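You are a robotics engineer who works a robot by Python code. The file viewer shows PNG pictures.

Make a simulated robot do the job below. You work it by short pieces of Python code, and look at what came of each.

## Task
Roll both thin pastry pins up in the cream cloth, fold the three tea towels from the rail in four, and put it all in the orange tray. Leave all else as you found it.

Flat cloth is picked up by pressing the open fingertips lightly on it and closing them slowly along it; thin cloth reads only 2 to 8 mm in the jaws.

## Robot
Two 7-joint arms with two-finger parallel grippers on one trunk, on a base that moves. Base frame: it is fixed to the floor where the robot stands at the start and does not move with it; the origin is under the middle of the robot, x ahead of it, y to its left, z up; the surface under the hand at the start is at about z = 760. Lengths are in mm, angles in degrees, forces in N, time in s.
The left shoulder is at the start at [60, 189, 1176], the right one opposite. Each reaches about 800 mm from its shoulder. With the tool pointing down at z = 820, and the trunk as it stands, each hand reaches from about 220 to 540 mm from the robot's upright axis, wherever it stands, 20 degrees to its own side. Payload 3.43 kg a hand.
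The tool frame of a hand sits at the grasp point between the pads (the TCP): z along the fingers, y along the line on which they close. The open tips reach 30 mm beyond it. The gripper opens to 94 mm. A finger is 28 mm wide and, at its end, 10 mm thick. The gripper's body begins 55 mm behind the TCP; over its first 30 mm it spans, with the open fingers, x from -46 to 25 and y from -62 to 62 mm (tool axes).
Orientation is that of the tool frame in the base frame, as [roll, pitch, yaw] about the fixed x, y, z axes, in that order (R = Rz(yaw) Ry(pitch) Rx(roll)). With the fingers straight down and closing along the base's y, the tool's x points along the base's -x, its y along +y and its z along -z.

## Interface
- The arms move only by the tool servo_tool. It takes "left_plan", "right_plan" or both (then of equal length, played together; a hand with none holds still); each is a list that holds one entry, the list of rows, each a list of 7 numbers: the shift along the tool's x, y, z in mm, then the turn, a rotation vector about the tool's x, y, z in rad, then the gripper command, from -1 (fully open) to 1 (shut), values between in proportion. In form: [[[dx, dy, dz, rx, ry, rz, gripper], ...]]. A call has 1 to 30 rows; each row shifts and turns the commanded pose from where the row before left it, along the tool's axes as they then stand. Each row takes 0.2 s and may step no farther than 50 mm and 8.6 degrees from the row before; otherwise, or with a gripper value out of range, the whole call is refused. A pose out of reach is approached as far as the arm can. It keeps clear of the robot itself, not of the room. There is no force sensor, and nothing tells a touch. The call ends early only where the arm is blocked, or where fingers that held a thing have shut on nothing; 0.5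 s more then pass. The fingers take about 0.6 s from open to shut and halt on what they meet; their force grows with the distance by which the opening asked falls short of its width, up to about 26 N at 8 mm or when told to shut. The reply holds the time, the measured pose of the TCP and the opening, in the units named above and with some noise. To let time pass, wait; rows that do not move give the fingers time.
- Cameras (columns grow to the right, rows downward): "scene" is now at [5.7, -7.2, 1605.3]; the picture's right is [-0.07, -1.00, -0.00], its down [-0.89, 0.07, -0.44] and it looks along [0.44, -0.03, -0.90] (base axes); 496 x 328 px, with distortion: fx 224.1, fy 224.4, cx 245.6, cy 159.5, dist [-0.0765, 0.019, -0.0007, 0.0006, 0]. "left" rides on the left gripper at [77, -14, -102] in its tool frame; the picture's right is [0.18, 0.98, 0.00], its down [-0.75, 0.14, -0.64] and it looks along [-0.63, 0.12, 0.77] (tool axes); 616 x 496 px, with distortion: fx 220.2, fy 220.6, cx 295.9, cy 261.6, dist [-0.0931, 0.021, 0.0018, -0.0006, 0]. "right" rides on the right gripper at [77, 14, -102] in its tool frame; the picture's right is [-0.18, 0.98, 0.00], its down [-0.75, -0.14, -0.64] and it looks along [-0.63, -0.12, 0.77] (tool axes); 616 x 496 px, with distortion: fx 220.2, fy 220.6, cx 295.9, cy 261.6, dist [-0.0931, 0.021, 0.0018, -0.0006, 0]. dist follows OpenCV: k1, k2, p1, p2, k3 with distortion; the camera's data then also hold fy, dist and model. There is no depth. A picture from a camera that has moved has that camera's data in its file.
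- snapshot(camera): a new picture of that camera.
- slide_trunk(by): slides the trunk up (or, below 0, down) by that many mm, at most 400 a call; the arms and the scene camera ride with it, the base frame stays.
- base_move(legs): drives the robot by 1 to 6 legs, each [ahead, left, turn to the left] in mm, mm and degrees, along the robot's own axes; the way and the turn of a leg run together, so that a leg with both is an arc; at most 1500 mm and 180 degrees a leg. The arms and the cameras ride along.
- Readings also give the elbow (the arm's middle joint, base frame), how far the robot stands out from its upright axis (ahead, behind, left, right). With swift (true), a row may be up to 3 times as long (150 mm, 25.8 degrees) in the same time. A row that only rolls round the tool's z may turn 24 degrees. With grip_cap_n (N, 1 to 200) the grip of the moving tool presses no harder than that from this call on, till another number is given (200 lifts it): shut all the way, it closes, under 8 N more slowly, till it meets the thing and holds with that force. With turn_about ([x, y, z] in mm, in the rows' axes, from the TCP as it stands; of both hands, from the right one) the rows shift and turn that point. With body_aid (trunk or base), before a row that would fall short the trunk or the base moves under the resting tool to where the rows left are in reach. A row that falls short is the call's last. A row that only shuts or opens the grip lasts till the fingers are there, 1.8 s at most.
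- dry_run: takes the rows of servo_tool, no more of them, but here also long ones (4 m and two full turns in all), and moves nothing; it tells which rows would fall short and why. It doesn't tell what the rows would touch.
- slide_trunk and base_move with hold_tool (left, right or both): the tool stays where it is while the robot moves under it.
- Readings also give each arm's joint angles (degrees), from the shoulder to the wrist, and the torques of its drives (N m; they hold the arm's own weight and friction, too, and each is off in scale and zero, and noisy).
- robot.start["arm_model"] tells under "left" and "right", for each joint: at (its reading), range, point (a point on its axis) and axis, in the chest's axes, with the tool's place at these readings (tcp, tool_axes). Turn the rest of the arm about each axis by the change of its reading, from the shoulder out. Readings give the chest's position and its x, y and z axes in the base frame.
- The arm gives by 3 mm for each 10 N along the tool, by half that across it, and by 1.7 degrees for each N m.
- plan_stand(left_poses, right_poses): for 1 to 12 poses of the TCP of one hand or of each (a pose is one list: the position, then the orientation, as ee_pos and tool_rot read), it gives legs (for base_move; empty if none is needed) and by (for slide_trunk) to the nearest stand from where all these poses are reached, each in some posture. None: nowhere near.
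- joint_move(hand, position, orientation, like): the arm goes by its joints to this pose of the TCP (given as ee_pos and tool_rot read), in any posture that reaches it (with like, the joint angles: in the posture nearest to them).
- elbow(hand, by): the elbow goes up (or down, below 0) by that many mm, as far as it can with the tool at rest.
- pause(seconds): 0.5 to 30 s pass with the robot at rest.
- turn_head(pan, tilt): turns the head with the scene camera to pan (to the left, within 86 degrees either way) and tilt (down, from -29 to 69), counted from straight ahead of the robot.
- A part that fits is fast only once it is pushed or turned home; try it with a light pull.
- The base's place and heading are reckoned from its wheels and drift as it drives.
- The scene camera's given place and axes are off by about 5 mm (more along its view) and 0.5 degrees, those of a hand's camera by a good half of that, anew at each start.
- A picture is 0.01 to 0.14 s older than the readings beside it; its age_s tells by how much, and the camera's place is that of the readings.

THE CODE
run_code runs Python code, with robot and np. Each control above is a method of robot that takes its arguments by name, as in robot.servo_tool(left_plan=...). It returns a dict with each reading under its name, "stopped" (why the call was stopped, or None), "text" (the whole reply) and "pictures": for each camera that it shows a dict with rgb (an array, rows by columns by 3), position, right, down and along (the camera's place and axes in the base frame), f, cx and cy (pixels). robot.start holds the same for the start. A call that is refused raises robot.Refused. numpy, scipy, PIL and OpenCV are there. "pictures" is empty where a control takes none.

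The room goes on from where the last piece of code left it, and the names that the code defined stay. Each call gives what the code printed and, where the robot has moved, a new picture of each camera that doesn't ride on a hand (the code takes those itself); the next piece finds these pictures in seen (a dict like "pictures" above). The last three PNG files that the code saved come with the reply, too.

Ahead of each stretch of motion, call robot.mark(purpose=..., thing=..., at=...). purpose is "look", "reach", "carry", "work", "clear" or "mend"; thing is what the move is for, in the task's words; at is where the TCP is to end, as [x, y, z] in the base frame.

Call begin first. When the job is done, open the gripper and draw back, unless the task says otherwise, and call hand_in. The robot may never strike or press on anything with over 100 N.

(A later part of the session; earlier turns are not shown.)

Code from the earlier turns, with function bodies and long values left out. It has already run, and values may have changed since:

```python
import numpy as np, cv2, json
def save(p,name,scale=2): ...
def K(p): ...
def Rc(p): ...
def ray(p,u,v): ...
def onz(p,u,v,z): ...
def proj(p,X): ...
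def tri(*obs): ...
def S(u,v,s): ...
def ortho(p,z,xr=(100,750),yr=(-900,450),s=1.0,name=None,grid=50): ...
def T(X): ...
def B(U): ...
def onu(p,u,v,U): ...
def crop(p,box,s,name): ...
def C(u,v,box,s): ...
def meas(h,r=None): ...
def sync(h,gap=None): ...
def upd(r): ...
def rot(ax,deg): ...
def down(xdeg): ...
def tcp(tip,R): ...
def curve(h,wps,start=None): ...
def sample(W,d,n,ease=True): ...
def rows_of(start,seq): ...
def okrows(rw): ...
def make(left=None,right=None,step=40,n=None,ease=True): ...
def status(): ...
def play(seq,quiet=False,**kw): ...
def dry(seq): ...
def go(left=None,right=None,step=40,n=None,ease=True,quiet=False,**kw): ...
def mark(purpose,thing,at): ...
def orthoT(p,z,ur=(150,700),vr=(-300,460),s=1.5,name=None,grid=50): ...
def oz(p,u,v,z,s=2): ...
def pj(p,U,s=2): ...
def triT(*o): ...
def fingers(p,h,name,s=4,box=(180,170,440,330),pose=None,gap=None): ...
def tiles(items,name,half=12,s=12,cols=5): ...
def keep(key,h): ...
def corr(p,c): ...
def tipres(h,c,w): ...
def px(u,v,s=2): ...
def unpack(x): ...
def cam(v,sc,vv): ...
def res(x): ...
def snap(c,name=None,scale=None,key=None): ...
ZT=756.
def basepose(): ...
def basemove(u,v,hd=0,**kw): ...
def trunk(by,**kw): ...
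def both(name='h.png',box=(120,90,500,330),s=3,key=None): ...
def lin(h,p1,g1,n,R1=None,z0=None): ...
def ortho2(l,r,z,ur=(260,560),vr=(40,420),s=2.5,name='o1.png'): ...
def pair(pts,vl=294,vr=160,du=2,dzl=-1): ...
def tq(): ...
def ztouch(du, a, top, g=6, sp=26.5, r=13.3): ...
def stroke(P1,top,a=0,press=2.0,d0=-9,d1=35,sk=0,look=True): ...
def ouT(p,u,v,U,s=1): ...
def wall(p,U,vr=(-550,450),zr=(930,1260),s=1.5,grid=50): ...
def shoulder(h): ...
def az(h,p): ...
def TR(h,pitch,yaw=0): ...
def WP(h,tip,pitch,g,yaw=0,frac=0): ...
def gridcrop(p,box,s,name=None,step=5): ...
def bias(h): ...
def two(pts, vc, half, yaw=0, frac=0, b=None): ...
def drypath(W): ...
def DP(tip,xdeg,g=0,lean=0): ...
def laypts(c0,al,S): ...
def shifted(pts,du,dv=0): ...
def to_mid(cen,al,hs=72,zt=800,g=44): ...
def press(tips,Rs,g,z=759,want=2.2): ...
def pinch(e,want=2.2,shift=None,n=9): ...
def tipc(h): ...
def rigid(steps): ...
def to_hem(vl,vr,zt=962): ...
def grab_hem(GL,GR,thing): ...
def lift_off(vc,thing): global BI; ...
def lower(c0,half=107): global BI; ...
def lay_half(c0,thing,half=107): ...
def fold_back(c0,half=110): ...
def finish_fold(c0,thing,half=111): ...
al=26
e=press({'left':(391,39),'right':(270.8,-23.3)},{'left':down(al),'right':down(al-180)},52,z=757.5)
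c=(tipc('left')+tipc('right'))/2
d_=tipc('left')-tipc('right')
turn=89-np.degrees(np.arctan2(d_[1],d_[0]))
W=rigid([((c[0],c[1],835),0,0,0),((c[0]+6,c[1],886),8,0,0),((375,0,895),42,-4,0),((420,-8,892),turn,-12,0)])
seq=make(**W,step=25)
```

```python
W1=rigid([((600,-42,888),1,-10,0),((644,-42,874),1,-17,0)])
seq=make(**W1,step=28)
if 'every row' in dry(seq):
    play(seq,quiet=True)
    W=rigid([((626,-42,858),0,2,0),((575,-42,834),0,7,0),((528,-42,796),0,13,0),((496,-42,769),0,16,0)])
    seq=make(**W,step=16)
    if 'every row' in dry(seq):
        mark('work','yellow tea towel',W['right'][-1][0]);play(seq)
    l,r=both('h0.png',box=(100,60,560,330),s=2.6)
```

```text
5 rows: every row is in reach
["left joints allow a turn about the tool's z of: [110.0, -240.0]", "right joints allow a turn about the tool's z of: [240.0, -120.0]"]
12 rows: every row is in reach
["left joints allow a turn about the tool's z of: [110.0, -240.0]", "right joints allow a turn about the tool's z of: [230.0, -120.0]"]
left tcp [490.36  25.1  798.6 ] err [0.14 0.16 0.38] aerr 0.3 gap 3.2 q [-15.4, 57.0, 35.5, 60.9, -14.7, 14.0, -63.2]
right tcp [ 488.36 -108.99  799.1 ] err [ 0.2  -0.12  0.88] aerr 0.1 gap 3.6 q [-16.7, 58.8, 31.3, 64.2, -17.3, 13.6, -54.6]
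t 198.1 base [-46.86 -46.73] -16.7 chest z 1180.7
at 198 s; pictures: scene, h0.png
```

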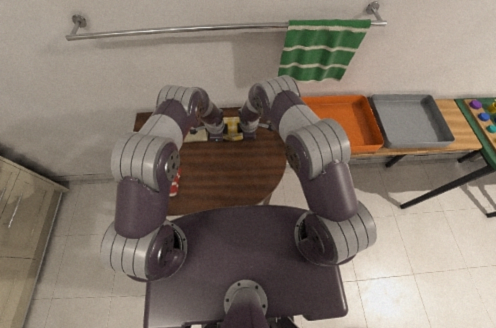

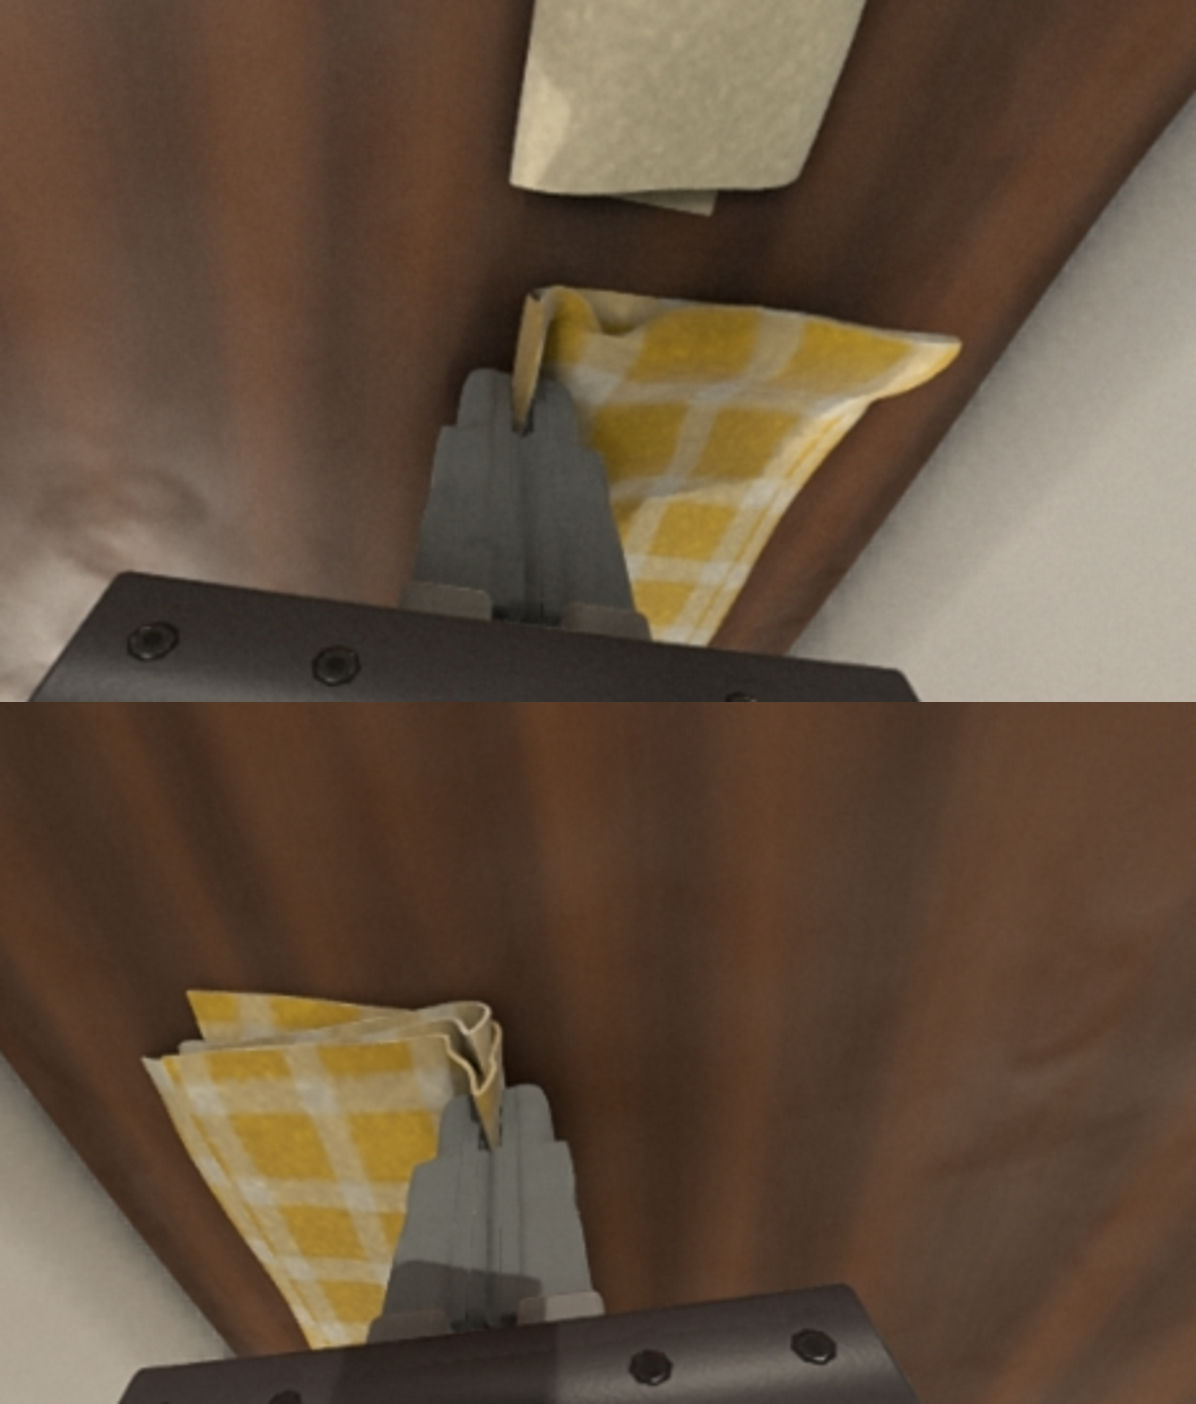

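```python
def release(thing,dz=0):
    c=(tipc('left')+tipc('right'))/2
    W=rigid([(c+[-10,0,1],0,0,22)]);mark('clear',thing,W['right'][-1][0]+[0,0,70]);go(**W,n=2,quiet=True)
    W=rigid([(c+[-32,0,6],0,0,28),(c+[-36,0,32],0,0,34),(c+[-20,0,85+dz],0,0,40)]);go(**W,step=22)
release('yellow tea towel')
l,r=both('h0.png',box=(100,60,560,330),s=2.6);ortho2(l,r,ZT+6,(440,660),(-190,110),3)
sc_=snap('scene');orthoT(sc_,ZT+5,(400,700),(-250,200),2.5,'o2.png')
```

```text
["left joints allow a turn about the tool's z of: [120.0, -240.0]", "right joints allow a turn about the tool's z of: [230.0, -130.0]"]
["left joints allow a turn about the tool's z of: [110.0, -240.0]", "right joints allow a turn about the tool's z of: [230.0, -120.0]"]
left tcp [470.83  24.85 883.1 ] err [ 0.61 -0.1  -0.12] aerr 0.4 gap 39.2 q [-16.0, 40.1, 36.7, 74.5, -12.1, 16.5, -65.1]
right tcp [ 467.76 -109.14  883.  ] err [-0.41 -0.28 -0.22] aerr 0.2 gap 38.6 q [-17.4, 41.7, 33.0, 77.9, -15.8, 15.3, -55.4]
t 200.5 base [-46.86 -46.73] -16.7 chest z 1180.6
at 201 s; pictures: scene, h0.png, o1.png, o2.png
```

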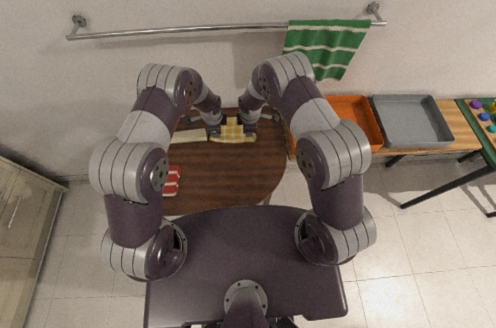

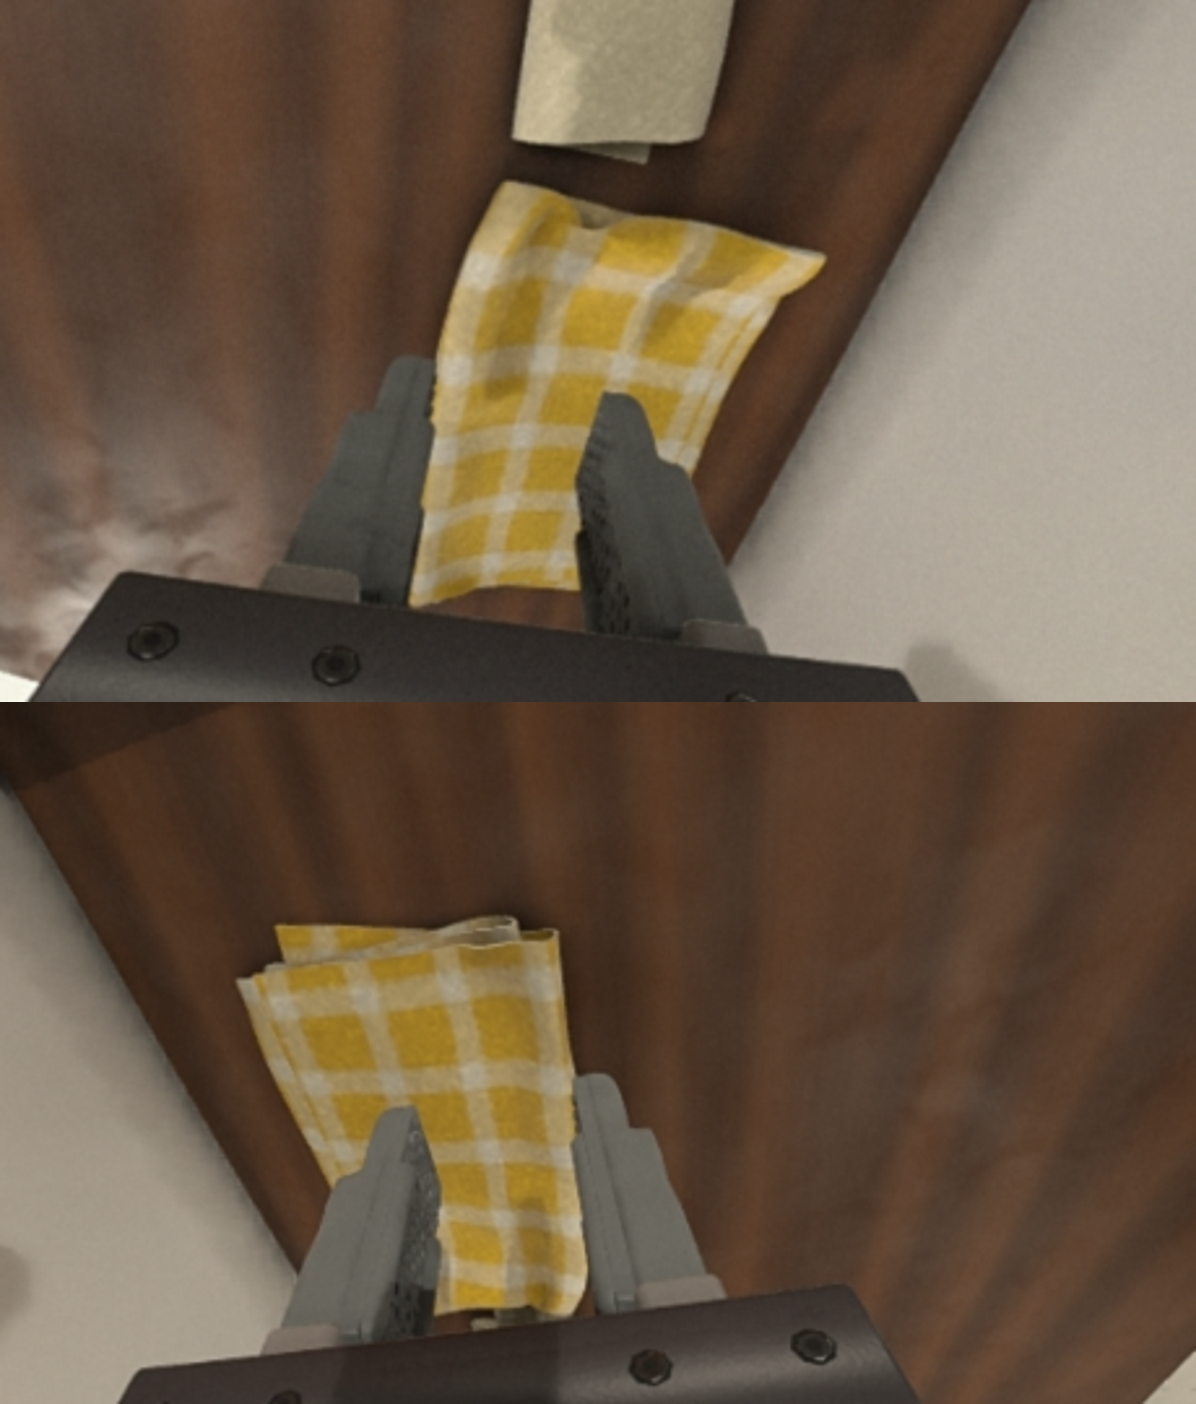

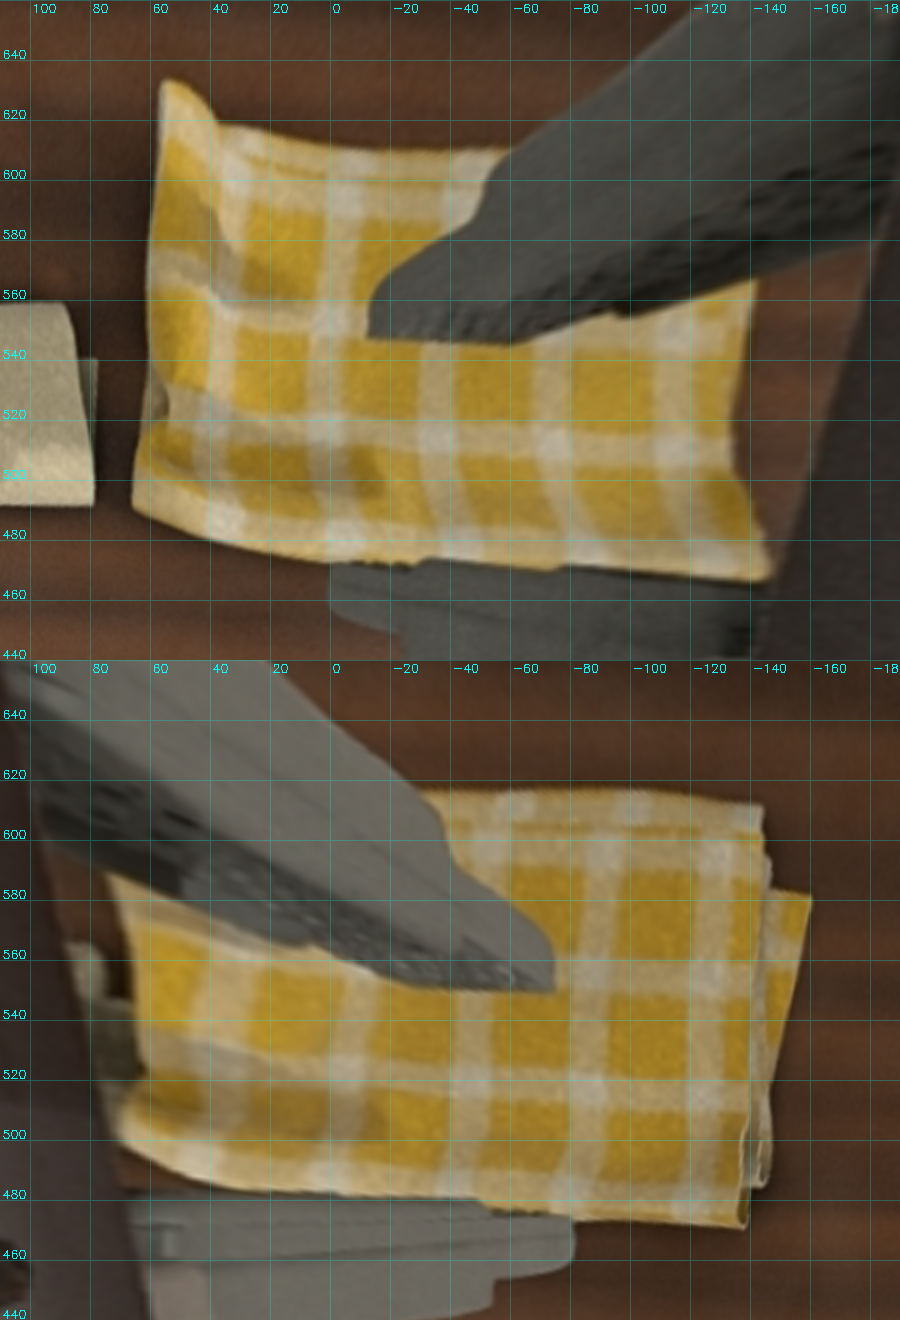

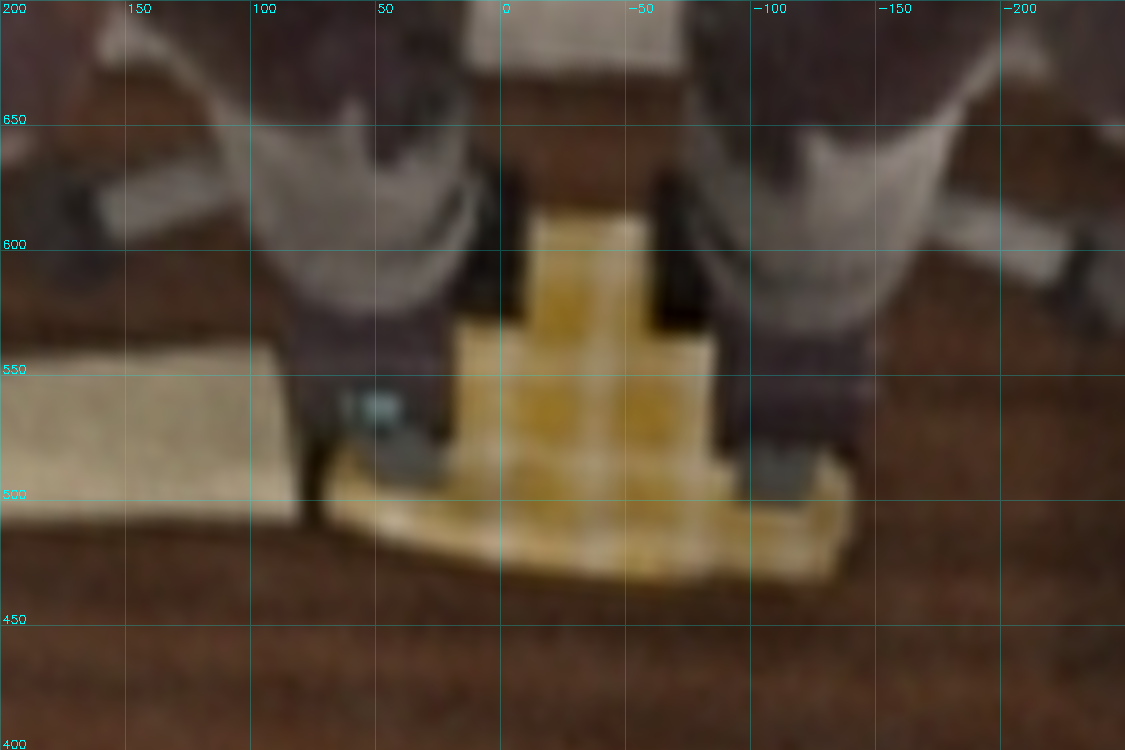

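```python
mark('reach','green tea towel',[525,-457,970])
r=basemove(-72,-348)
def to_hem2(vl,vr):
    W={}
    for h,v1 in(('left',vl),('right',vr)):
        p0=tipc(h);p1=np.array([546,v1,982])
        f=lambda t,dz=0:p0+(p1-p0)*t+[0,0,dz]
        W[h]=[WP(h,f(.2,8),-72,44,frac=1),WP(h,f(.42,12),-52,46,frac=1),WP(h,f(.65,10),-26,48,frac=1),WP(h,f(.85,5),4,52,frac=.8),WP(h,p1,29,56,frac=.4)]
    return W
W=to_hem2(-244,-456);seq=make(**W)
for h in seq: print(h,'lowest wrist',min((w[0]-205*w[1][:,2])[2] for w in seq[h]))
if 'every row' in dry(seq):
    play(seq)
    l=snap('left','l.png',key='l30');r=snap('right','r.png',key='r30');sc_=snap('scene',key='s30');gridcrop(sc_,(175,55,285,90),13,'c1.png')
```

```text
leg [ -24.6 -301.3    0.2] None
left tcp [ 445.81 -279.39  883.1 ] err [0. 0. 0.] aerr 0.0 gap 39.2 q [-16.0, 40.0, 36.8, 74.6, -12.2, 16.5, -65.0]
right tcp [ 442.52 -413.34  882.8 ] err [0. 0. 0.] aerr 0.0 gap 38.6 q [-17.4, 41.7, 33.0, 77.9, -15.9, 15.3, -55.3]
t 203.0 base [ -71.89 -348.47] -16.5 chest z 1180.6
left lowest wrist 868.0697392421109
right lowest wrist 868.0697392421109
17 rows: every row is in reach
["left joints allow a turn about the tool's z of: [80.0, -260.0]", "right joints allow a turn about the tool's z of: [260.0, -80.0]"]
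left tcp [ 519.84 -241.29  967.1 ] err [ 0.03  1.13 -0.36] aerr 0.0 gap 57.2 q [-11.3, 68.1, 52.6, 47.3, 7.4, -107.3, -91.8]
right tcp [ 519.71 -456.7   967.5 ] err [-0.09  0.82  0.04] aerr 0.2 gap 54.6 q [-11.4, 67.8, 53.2, 46.7, 7.0, -107.0, -91.9]
t 207.3 base [ -71.89 -348.47] -16.5 chest z 1177.7
at 207 s; pictures: scene, l.png, r.png, c1.png
```

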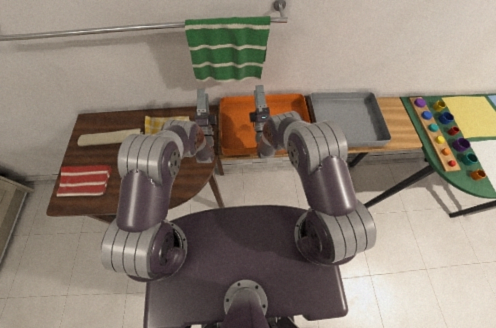

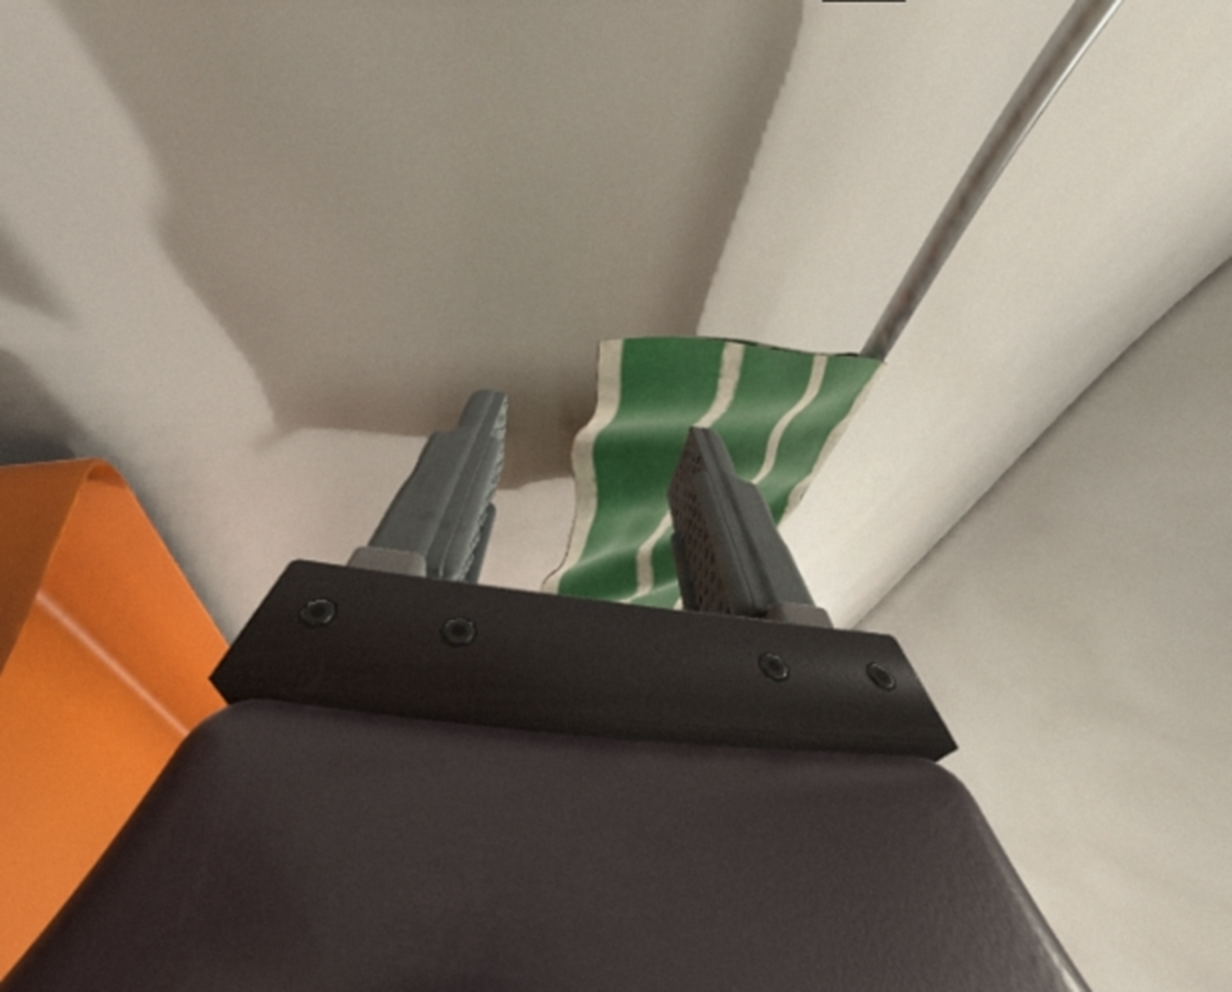

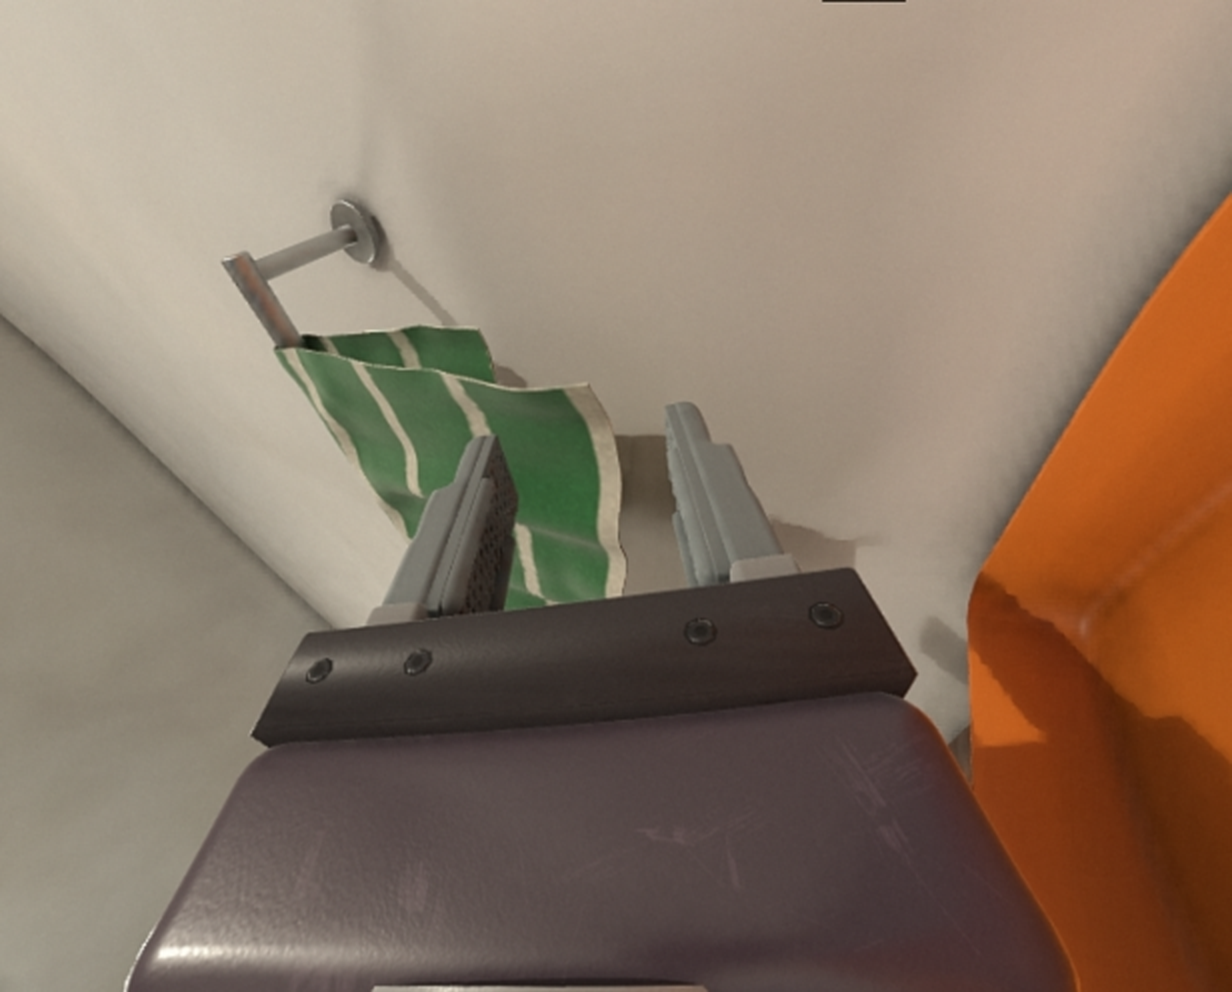

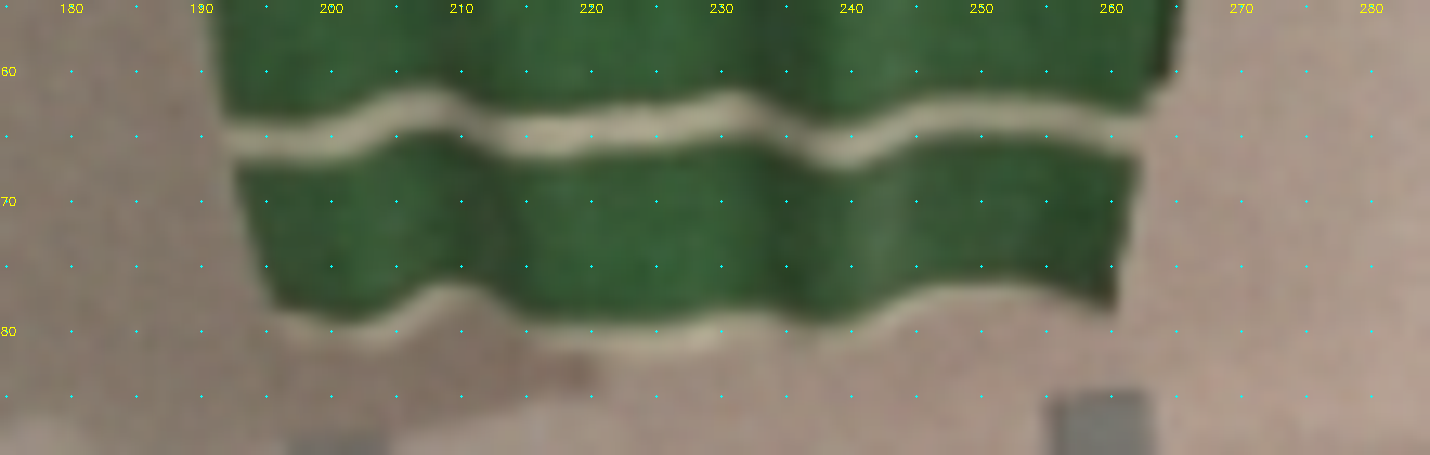

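```python
a=triT((l,622,339,2),(sc_,195.8,78.3,1));b=triT((r,565,387,2),(sc_,260.3,78.7,1));print('top of white band',a,b)
zl=a[0][2]-9;zr=b[0][2]-9
print([oz(l,*q,zl) for q in[(600,341),(598,380),(596,410),(576,437)]],[oz(r,*q,zr) for q in[(588,383),(605,410),(617,440),(622,480)]])
print(triT((l,600,341,2),(sc_,196.3,80.3,1)),triT((r,588,383,2),(sc_,260,80.7,1)))
```

```text
top of white band (array([ 585.08, -221.76, 1011.4 ]), [0.4, 0.4]) (array([ 572.68, -465.1 , 1001.1 ]), [2.3, 2.3])
[array([ 586.04, -223.6 , 1002.4 ]), array([ 581.3 , -237.09, 1002.4 ]), array([ 577.76, -248.2 , 1002.4 ]), array([ 587.41, -267.34, 1002.4 ])] [array([ 574.56, -468.44,  992.1 ]), array([ 582.  , -452.53,  992.1 ]), array([ 586.33, -435.03,  992.1 ]), array([ 583.64, -414.67,  992.1 ])]
(array([ 584.68, -222.19, 1001.7 ]), [0.8, 0.8]) (array([ 573.65, -465.55,  990.7 ]), [3.3, 3.3])
at 207 s; pictures: none, as the robot has not moved
```

```python
l,r=grab_hem((593,-244,1027),(596,-446,1017),'green tea towel')
```

```text
["left joints allow a turn about the tool's z of: [80.0, -260.0]", "right joints allow a turn about the tool's z of: [260.0, -70.0]"]
["left joints allow a turn about the tool's z of: [80.0, -260.0]", "right joints allow a turn about the tool's z of: [260.0, -70.0]"]
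["left joints allow a turn about the tool's z of: [80.0, -260.0]", "right joints allow a turn about the tool's z of: [260.0, -70.0]"]
left tcp [ 568.1  -242.96 1009.8 ] err [-0.32  1.14 -0.35] aerr 0.4 gap 2.0 q [-10.4, 71.2, 44.9, 40.8, 6.9, -102.5, -93.0]
right tcp [ 571.51 -447.41 1000.  ] err [-0.04  0.5   0.25] aerr 0.1 gap 2.0 q [-11.5, 74.3, 43.4, 38.0, 7.3, -101.0, -93.7]
t 211.1 base [ -71.89 -348.47] -16.5 chest z 1177.7
at 211 s; pictures: scene, h1.png
```

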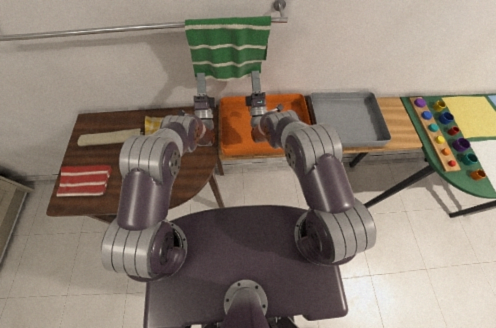

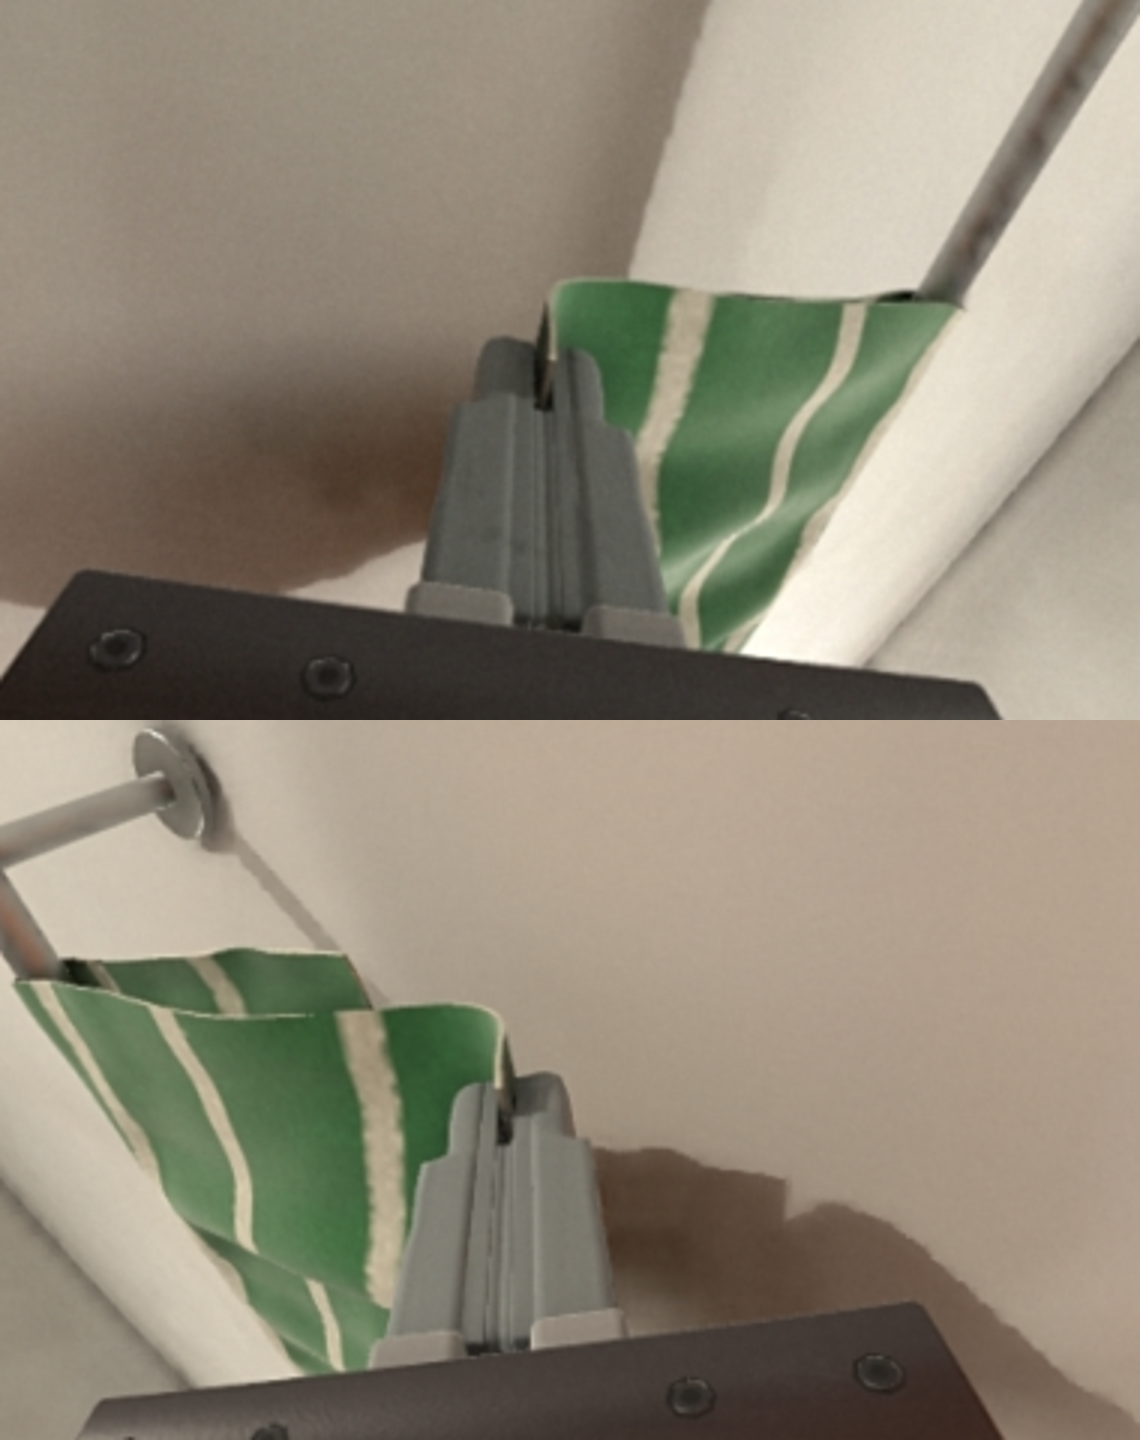

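```python
lift_off(-348,'green tea towel')
mark('carry','green tea towel',[250,-140,1175])
r=basemove(-170,-14)
sc_=snap('scene',key='s31');orthoT(sc_,ZT+4,(130,700),(-320,460),1.5,'o2.png')
c0=(229,-42)
lower(c0)
sc_=snap('scene',key='s32');orthoT(sc_,765,(120,520),(-260,220),2,'o1.png')
```

```text
18 rows: every row is in reach
["left joints allow a turn about the tool's z of: [70.0, -270.0]", "right joints allow a turn about the tool's z of: [270.0, -70.0]"]
left tcp [ 418.25 -239.16 1569.2 ] err [-0.89  1.83  0.06] aerr 0.3 gap 2.0 q [-14.1, -8.3, 14.5, 106.2, 8.7, -68.4, -101.2]
right tcp [ 417.38 -455.93 1569.2 ] err [-1.48  0.7   0.66] aerr 0.2 gap 2.0 q [-14.8, -17.2, 31.4, 95.1, 9.0, -65.4, -102.2]
t 216.0 base [ -71.89 -348.47] -16.5 chest z 1183.7
leg [-98.1 334.5   0. ] None
left tcp [ 317.04  102.15 1569.  ] err [0. 0. 0.] aerr 0.0 gap 2.0 q [-14.1, -8.3, 14.6, 106.2, 8.7, -68.5, -101.2]
right tcp [ 317.85 -114.65 1568.7 ] err [0. 0. 0.] aerr 0.0 gap 2.0 q [-14.8, -17.2, 31.5, 95.1, 9.0, -65.5, -102.2]
t 218.7 base [-171.85  -13.46] -16.3 chest z 1183.7
18 rows: every row is in reach
["left joints allow a turn about the tool's z of: [20.0, -320.0]", "right joints allow a turn about the tool's z of: [190.0, -160.0]"]
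left tcp [ 165.4    45.45 1177.1 ] err [ 0.85 -0.56 -0.11] aerr 0.3 gap 2.0 q [-53.5, -4.1, 7.6, 134.2, 117.8, -51.9, -146.9]
right tcp [ 255.52 -149.28 1176.9 ] err [ 0.52 -1.34 -0.31] aerr 0.3 gap 2.0 q [2.5, -2.4, 2.1, 138.8, -88.5, -19.0, -21.4]
t 224.1 base [-171.88  -13.37] -16.3 chest z 1183.3
at 224 s; pictures: scene, o2.png, o1.png
```

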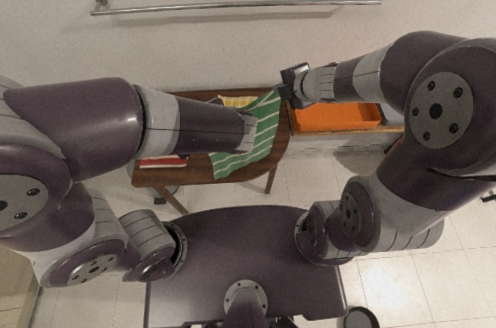

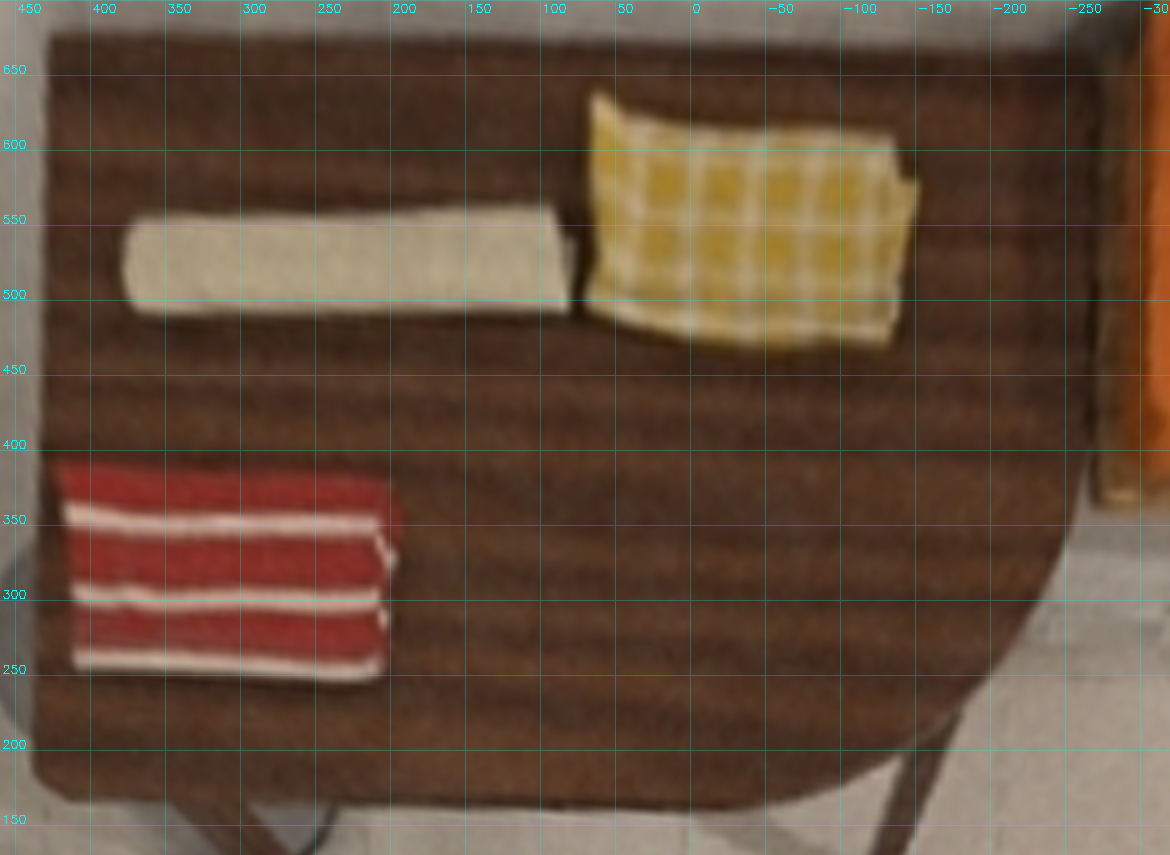

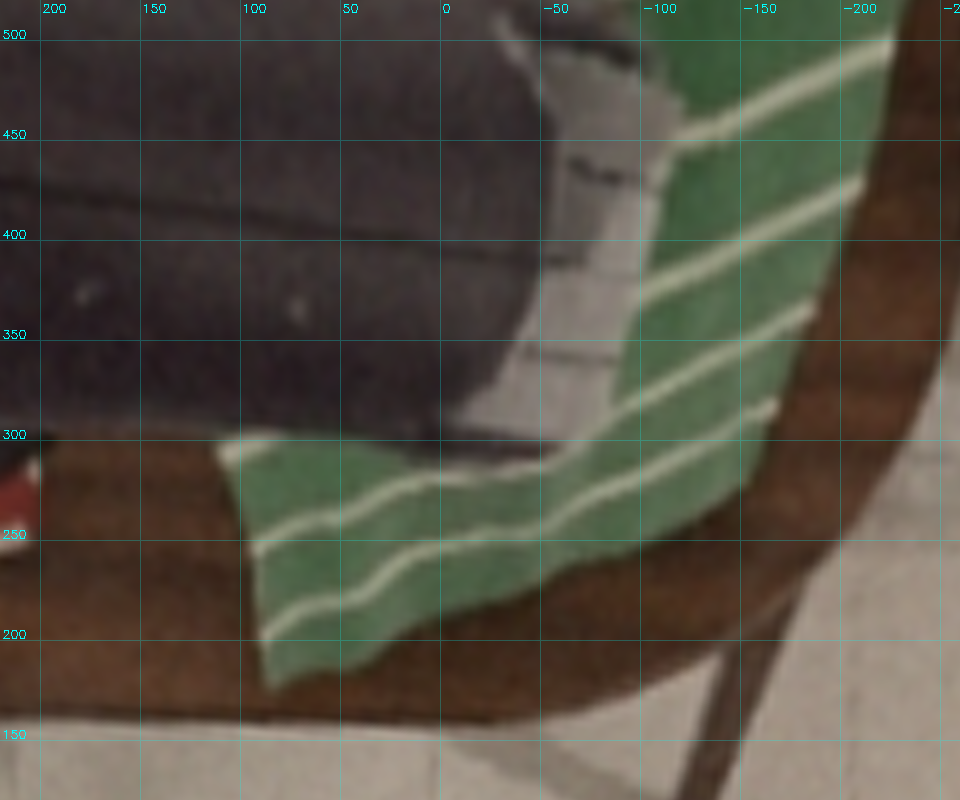

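```python
sc_=snap('scene')
lay_half(c0,'green tea towel')
sc_=snap('scene',key='s33');orthoT(sc_,ZT+2,(120,560),(-260,220),2,'o1.png',grid=20)
l=snap('left','l.png',1.3);r=snap('right','r.png',1.3)
```

```text
15 rows: every row is in reach
["left joints allow a turn about the tool's z of: [60.0, -330.0]", "right joints allow a turn about the tool's z of: [240.0, -220.0]"]
left tcp [365.18 138.94 962.  ] err [ 1.24 -0.05 -0.21] aerr 0.1 gap 2.0 q [-16.4, 38.3, 20.1, 106.2, 55.0, -34.7, -107.8]
right tcp [455.49 -55.73 962.  ] err [ 1.1  -0.77 -0.21] aerr 0.2 gap 2.0 q [-10.8, 39.3, 34.3, 73.3, -41.2, -14.7, -59.6]
t 228.6 base [-171.88  -13.37] -16.3 chest z 1181.2
at 229 s; pictures: scene, o1.png, l.png, r.png
```

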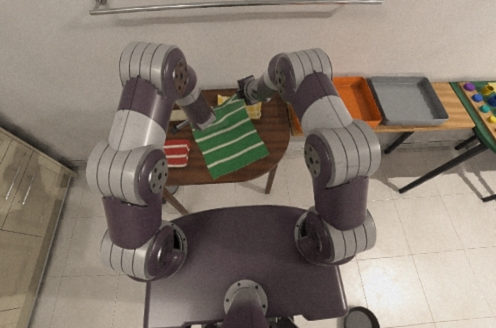

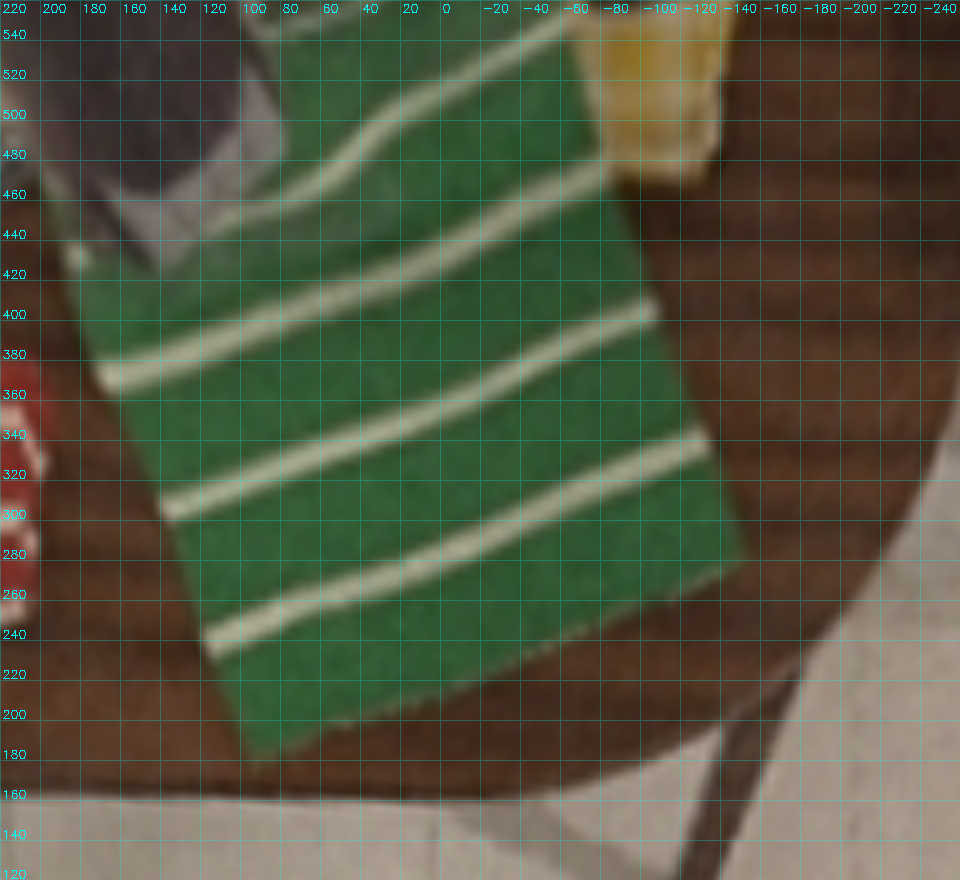

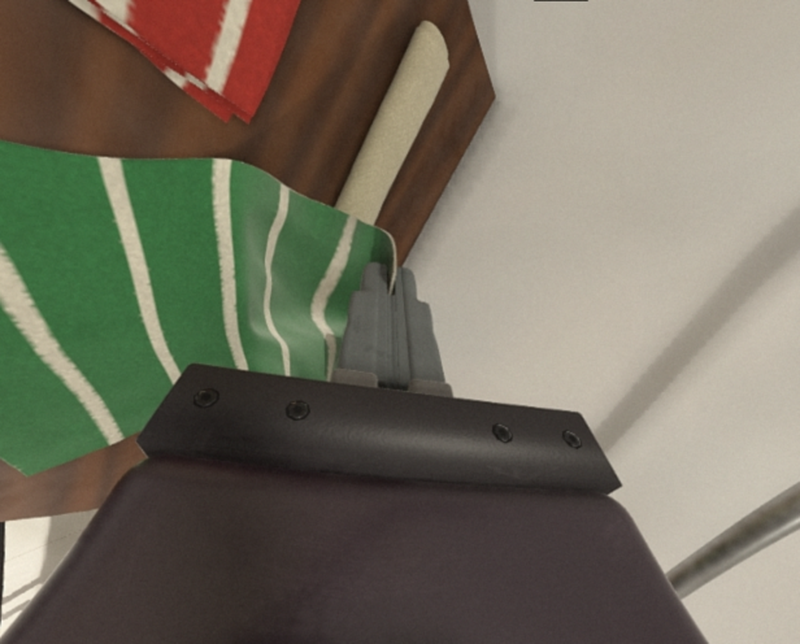

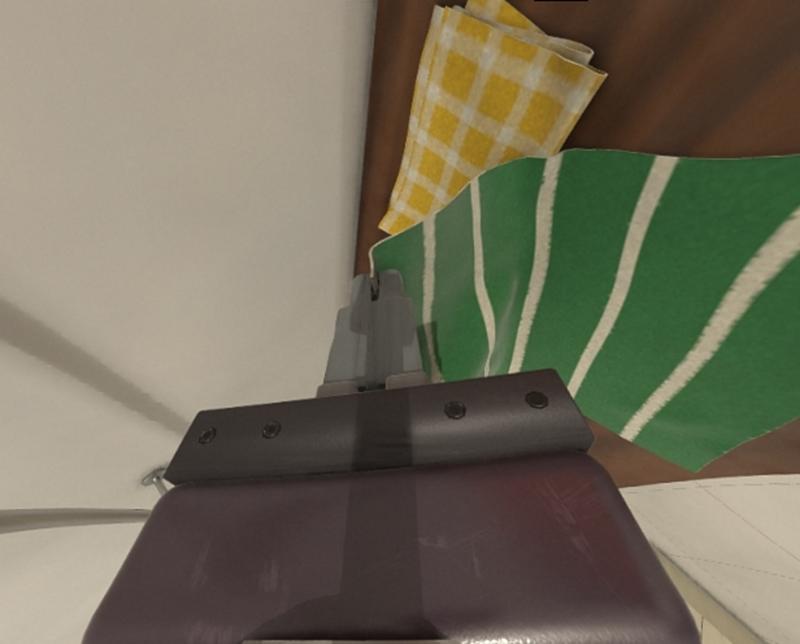

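```python
AL=23.3;c0=(229.5,-33);fold_back(c0)
l=snap('left');r=snap('right')
ortho2(l,r,ZT+3,(140,520),(-200,200),2)
```

```text
12 rows: every row is in reach
["left joints allow a turn about the tool's z of: [100.0, -270.0]", "right joints allow a turn about the tool's z of: [260.0, -100.0]"]
left tcp [210.01  77.23 822.5 ] err [ 1.65 -0.44  0.23] aerr 0.2 gap 2.0 q [-35.3, 47.1, 40.8, 103.9, 46.8, -43.4, -75.2]
right tcp [ 295.75 -125.26  821.4 ] err [ 0.37 -0.87 -0.87] aerr 0.1 gap 2.0 q [-5.3, 34.4, 63.7, 78.3, -19.3, -32.7, -88.1]
t 232.4 base [-171.88  -13.37] -16.3 chest z 1181.3
at 233 s; pictures: scene, o1.png
```

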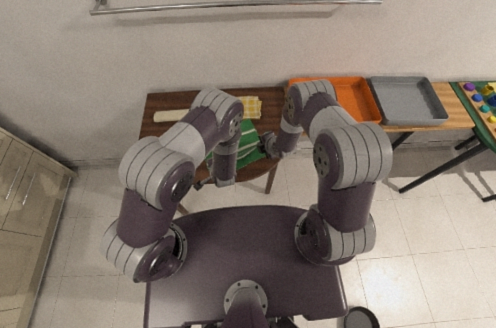

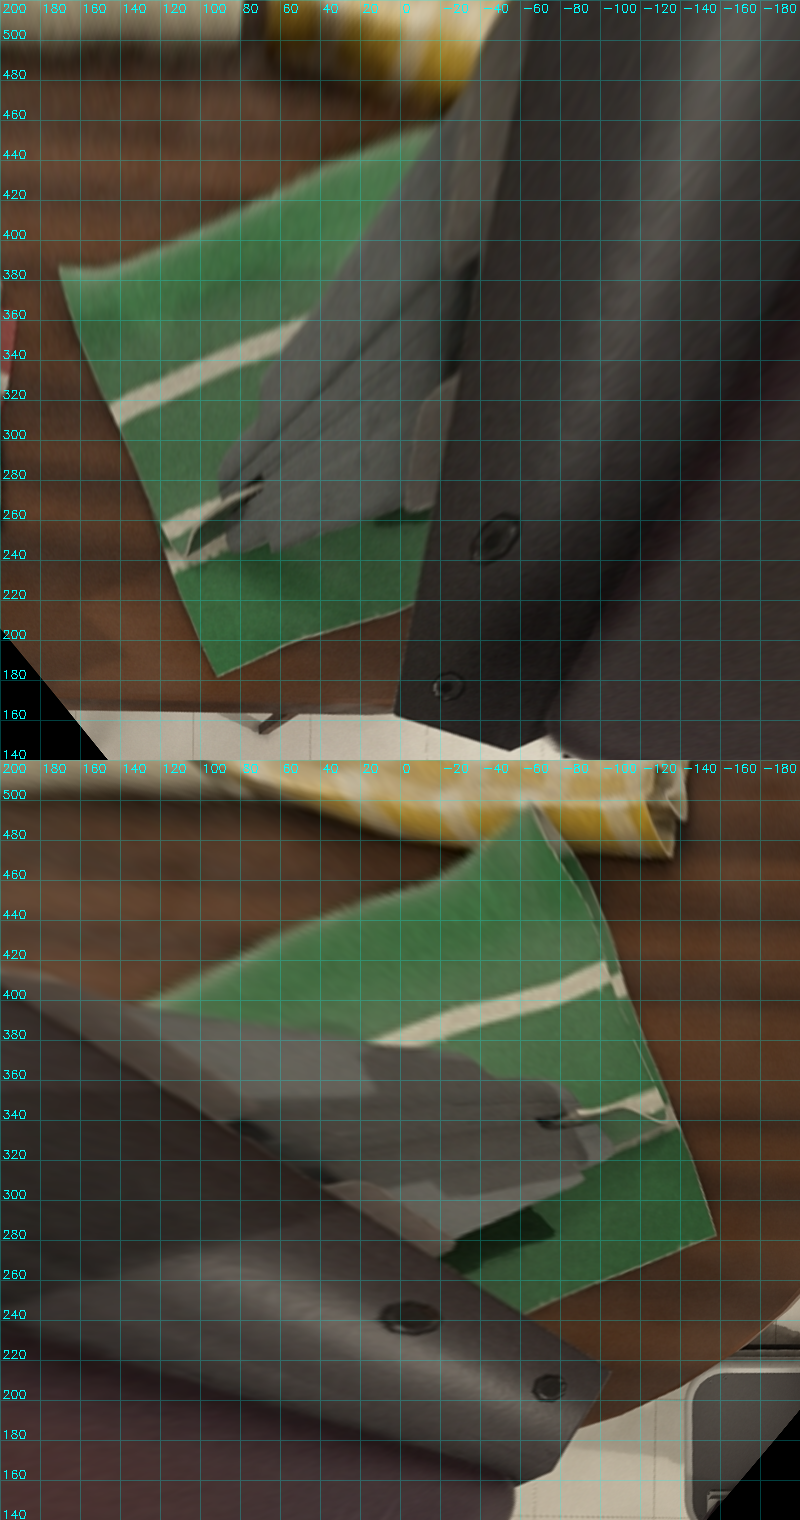

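```python
AL=22.3;c0=(231.5,-33.5);finish_fold(c0,'green tea towel',111.5)
l=snap('left',key='l34');r=snap('right',key='r34')
ortho2(l,r,ZT+4,(140,520),(-200,200),2)
W,f,n=to_mid((328,3),23,hs=70);t=dry(make(**W))
```

```text
["left joints allow a turn about the tool's z of: [100.0, -270.0]", "right joints allow a turn about the tool's z of: [260.0, -90.0]"]
["left joints allow a turn about the tool's z of: [100.0, -270.0]", "right joints allow a turn about the tool's z of: [260.0, -90.0]"]
["left joints allow a turn about the tool's z of: [100.0, -280.0]", "right joints allow a turn about the tool's z of: [260.0, -110.0]"]
left tcp [167.81  59.51 851.7 ] err [ 0.9  -1.01 -0.79] aerr 0.4 gap 37.0 q [-39.6, 37.4, 41.3, 112.1, 47.2, -34.7, -73.4]
right tcp [ 251.58 -146.9   852.7 ] err [ 0.05 -1.1   0.21] aerr 0.1 gap 37.0 q [-3.6, 23.2, 63.3, 90.7, -20.0, -25.4, -88.1]
t 237.3 base [-171.88  -13.37] -16.3 chest z 1181.3
21 rows: every row is in reach
at 237 s; pictures: scene, o1.png
```

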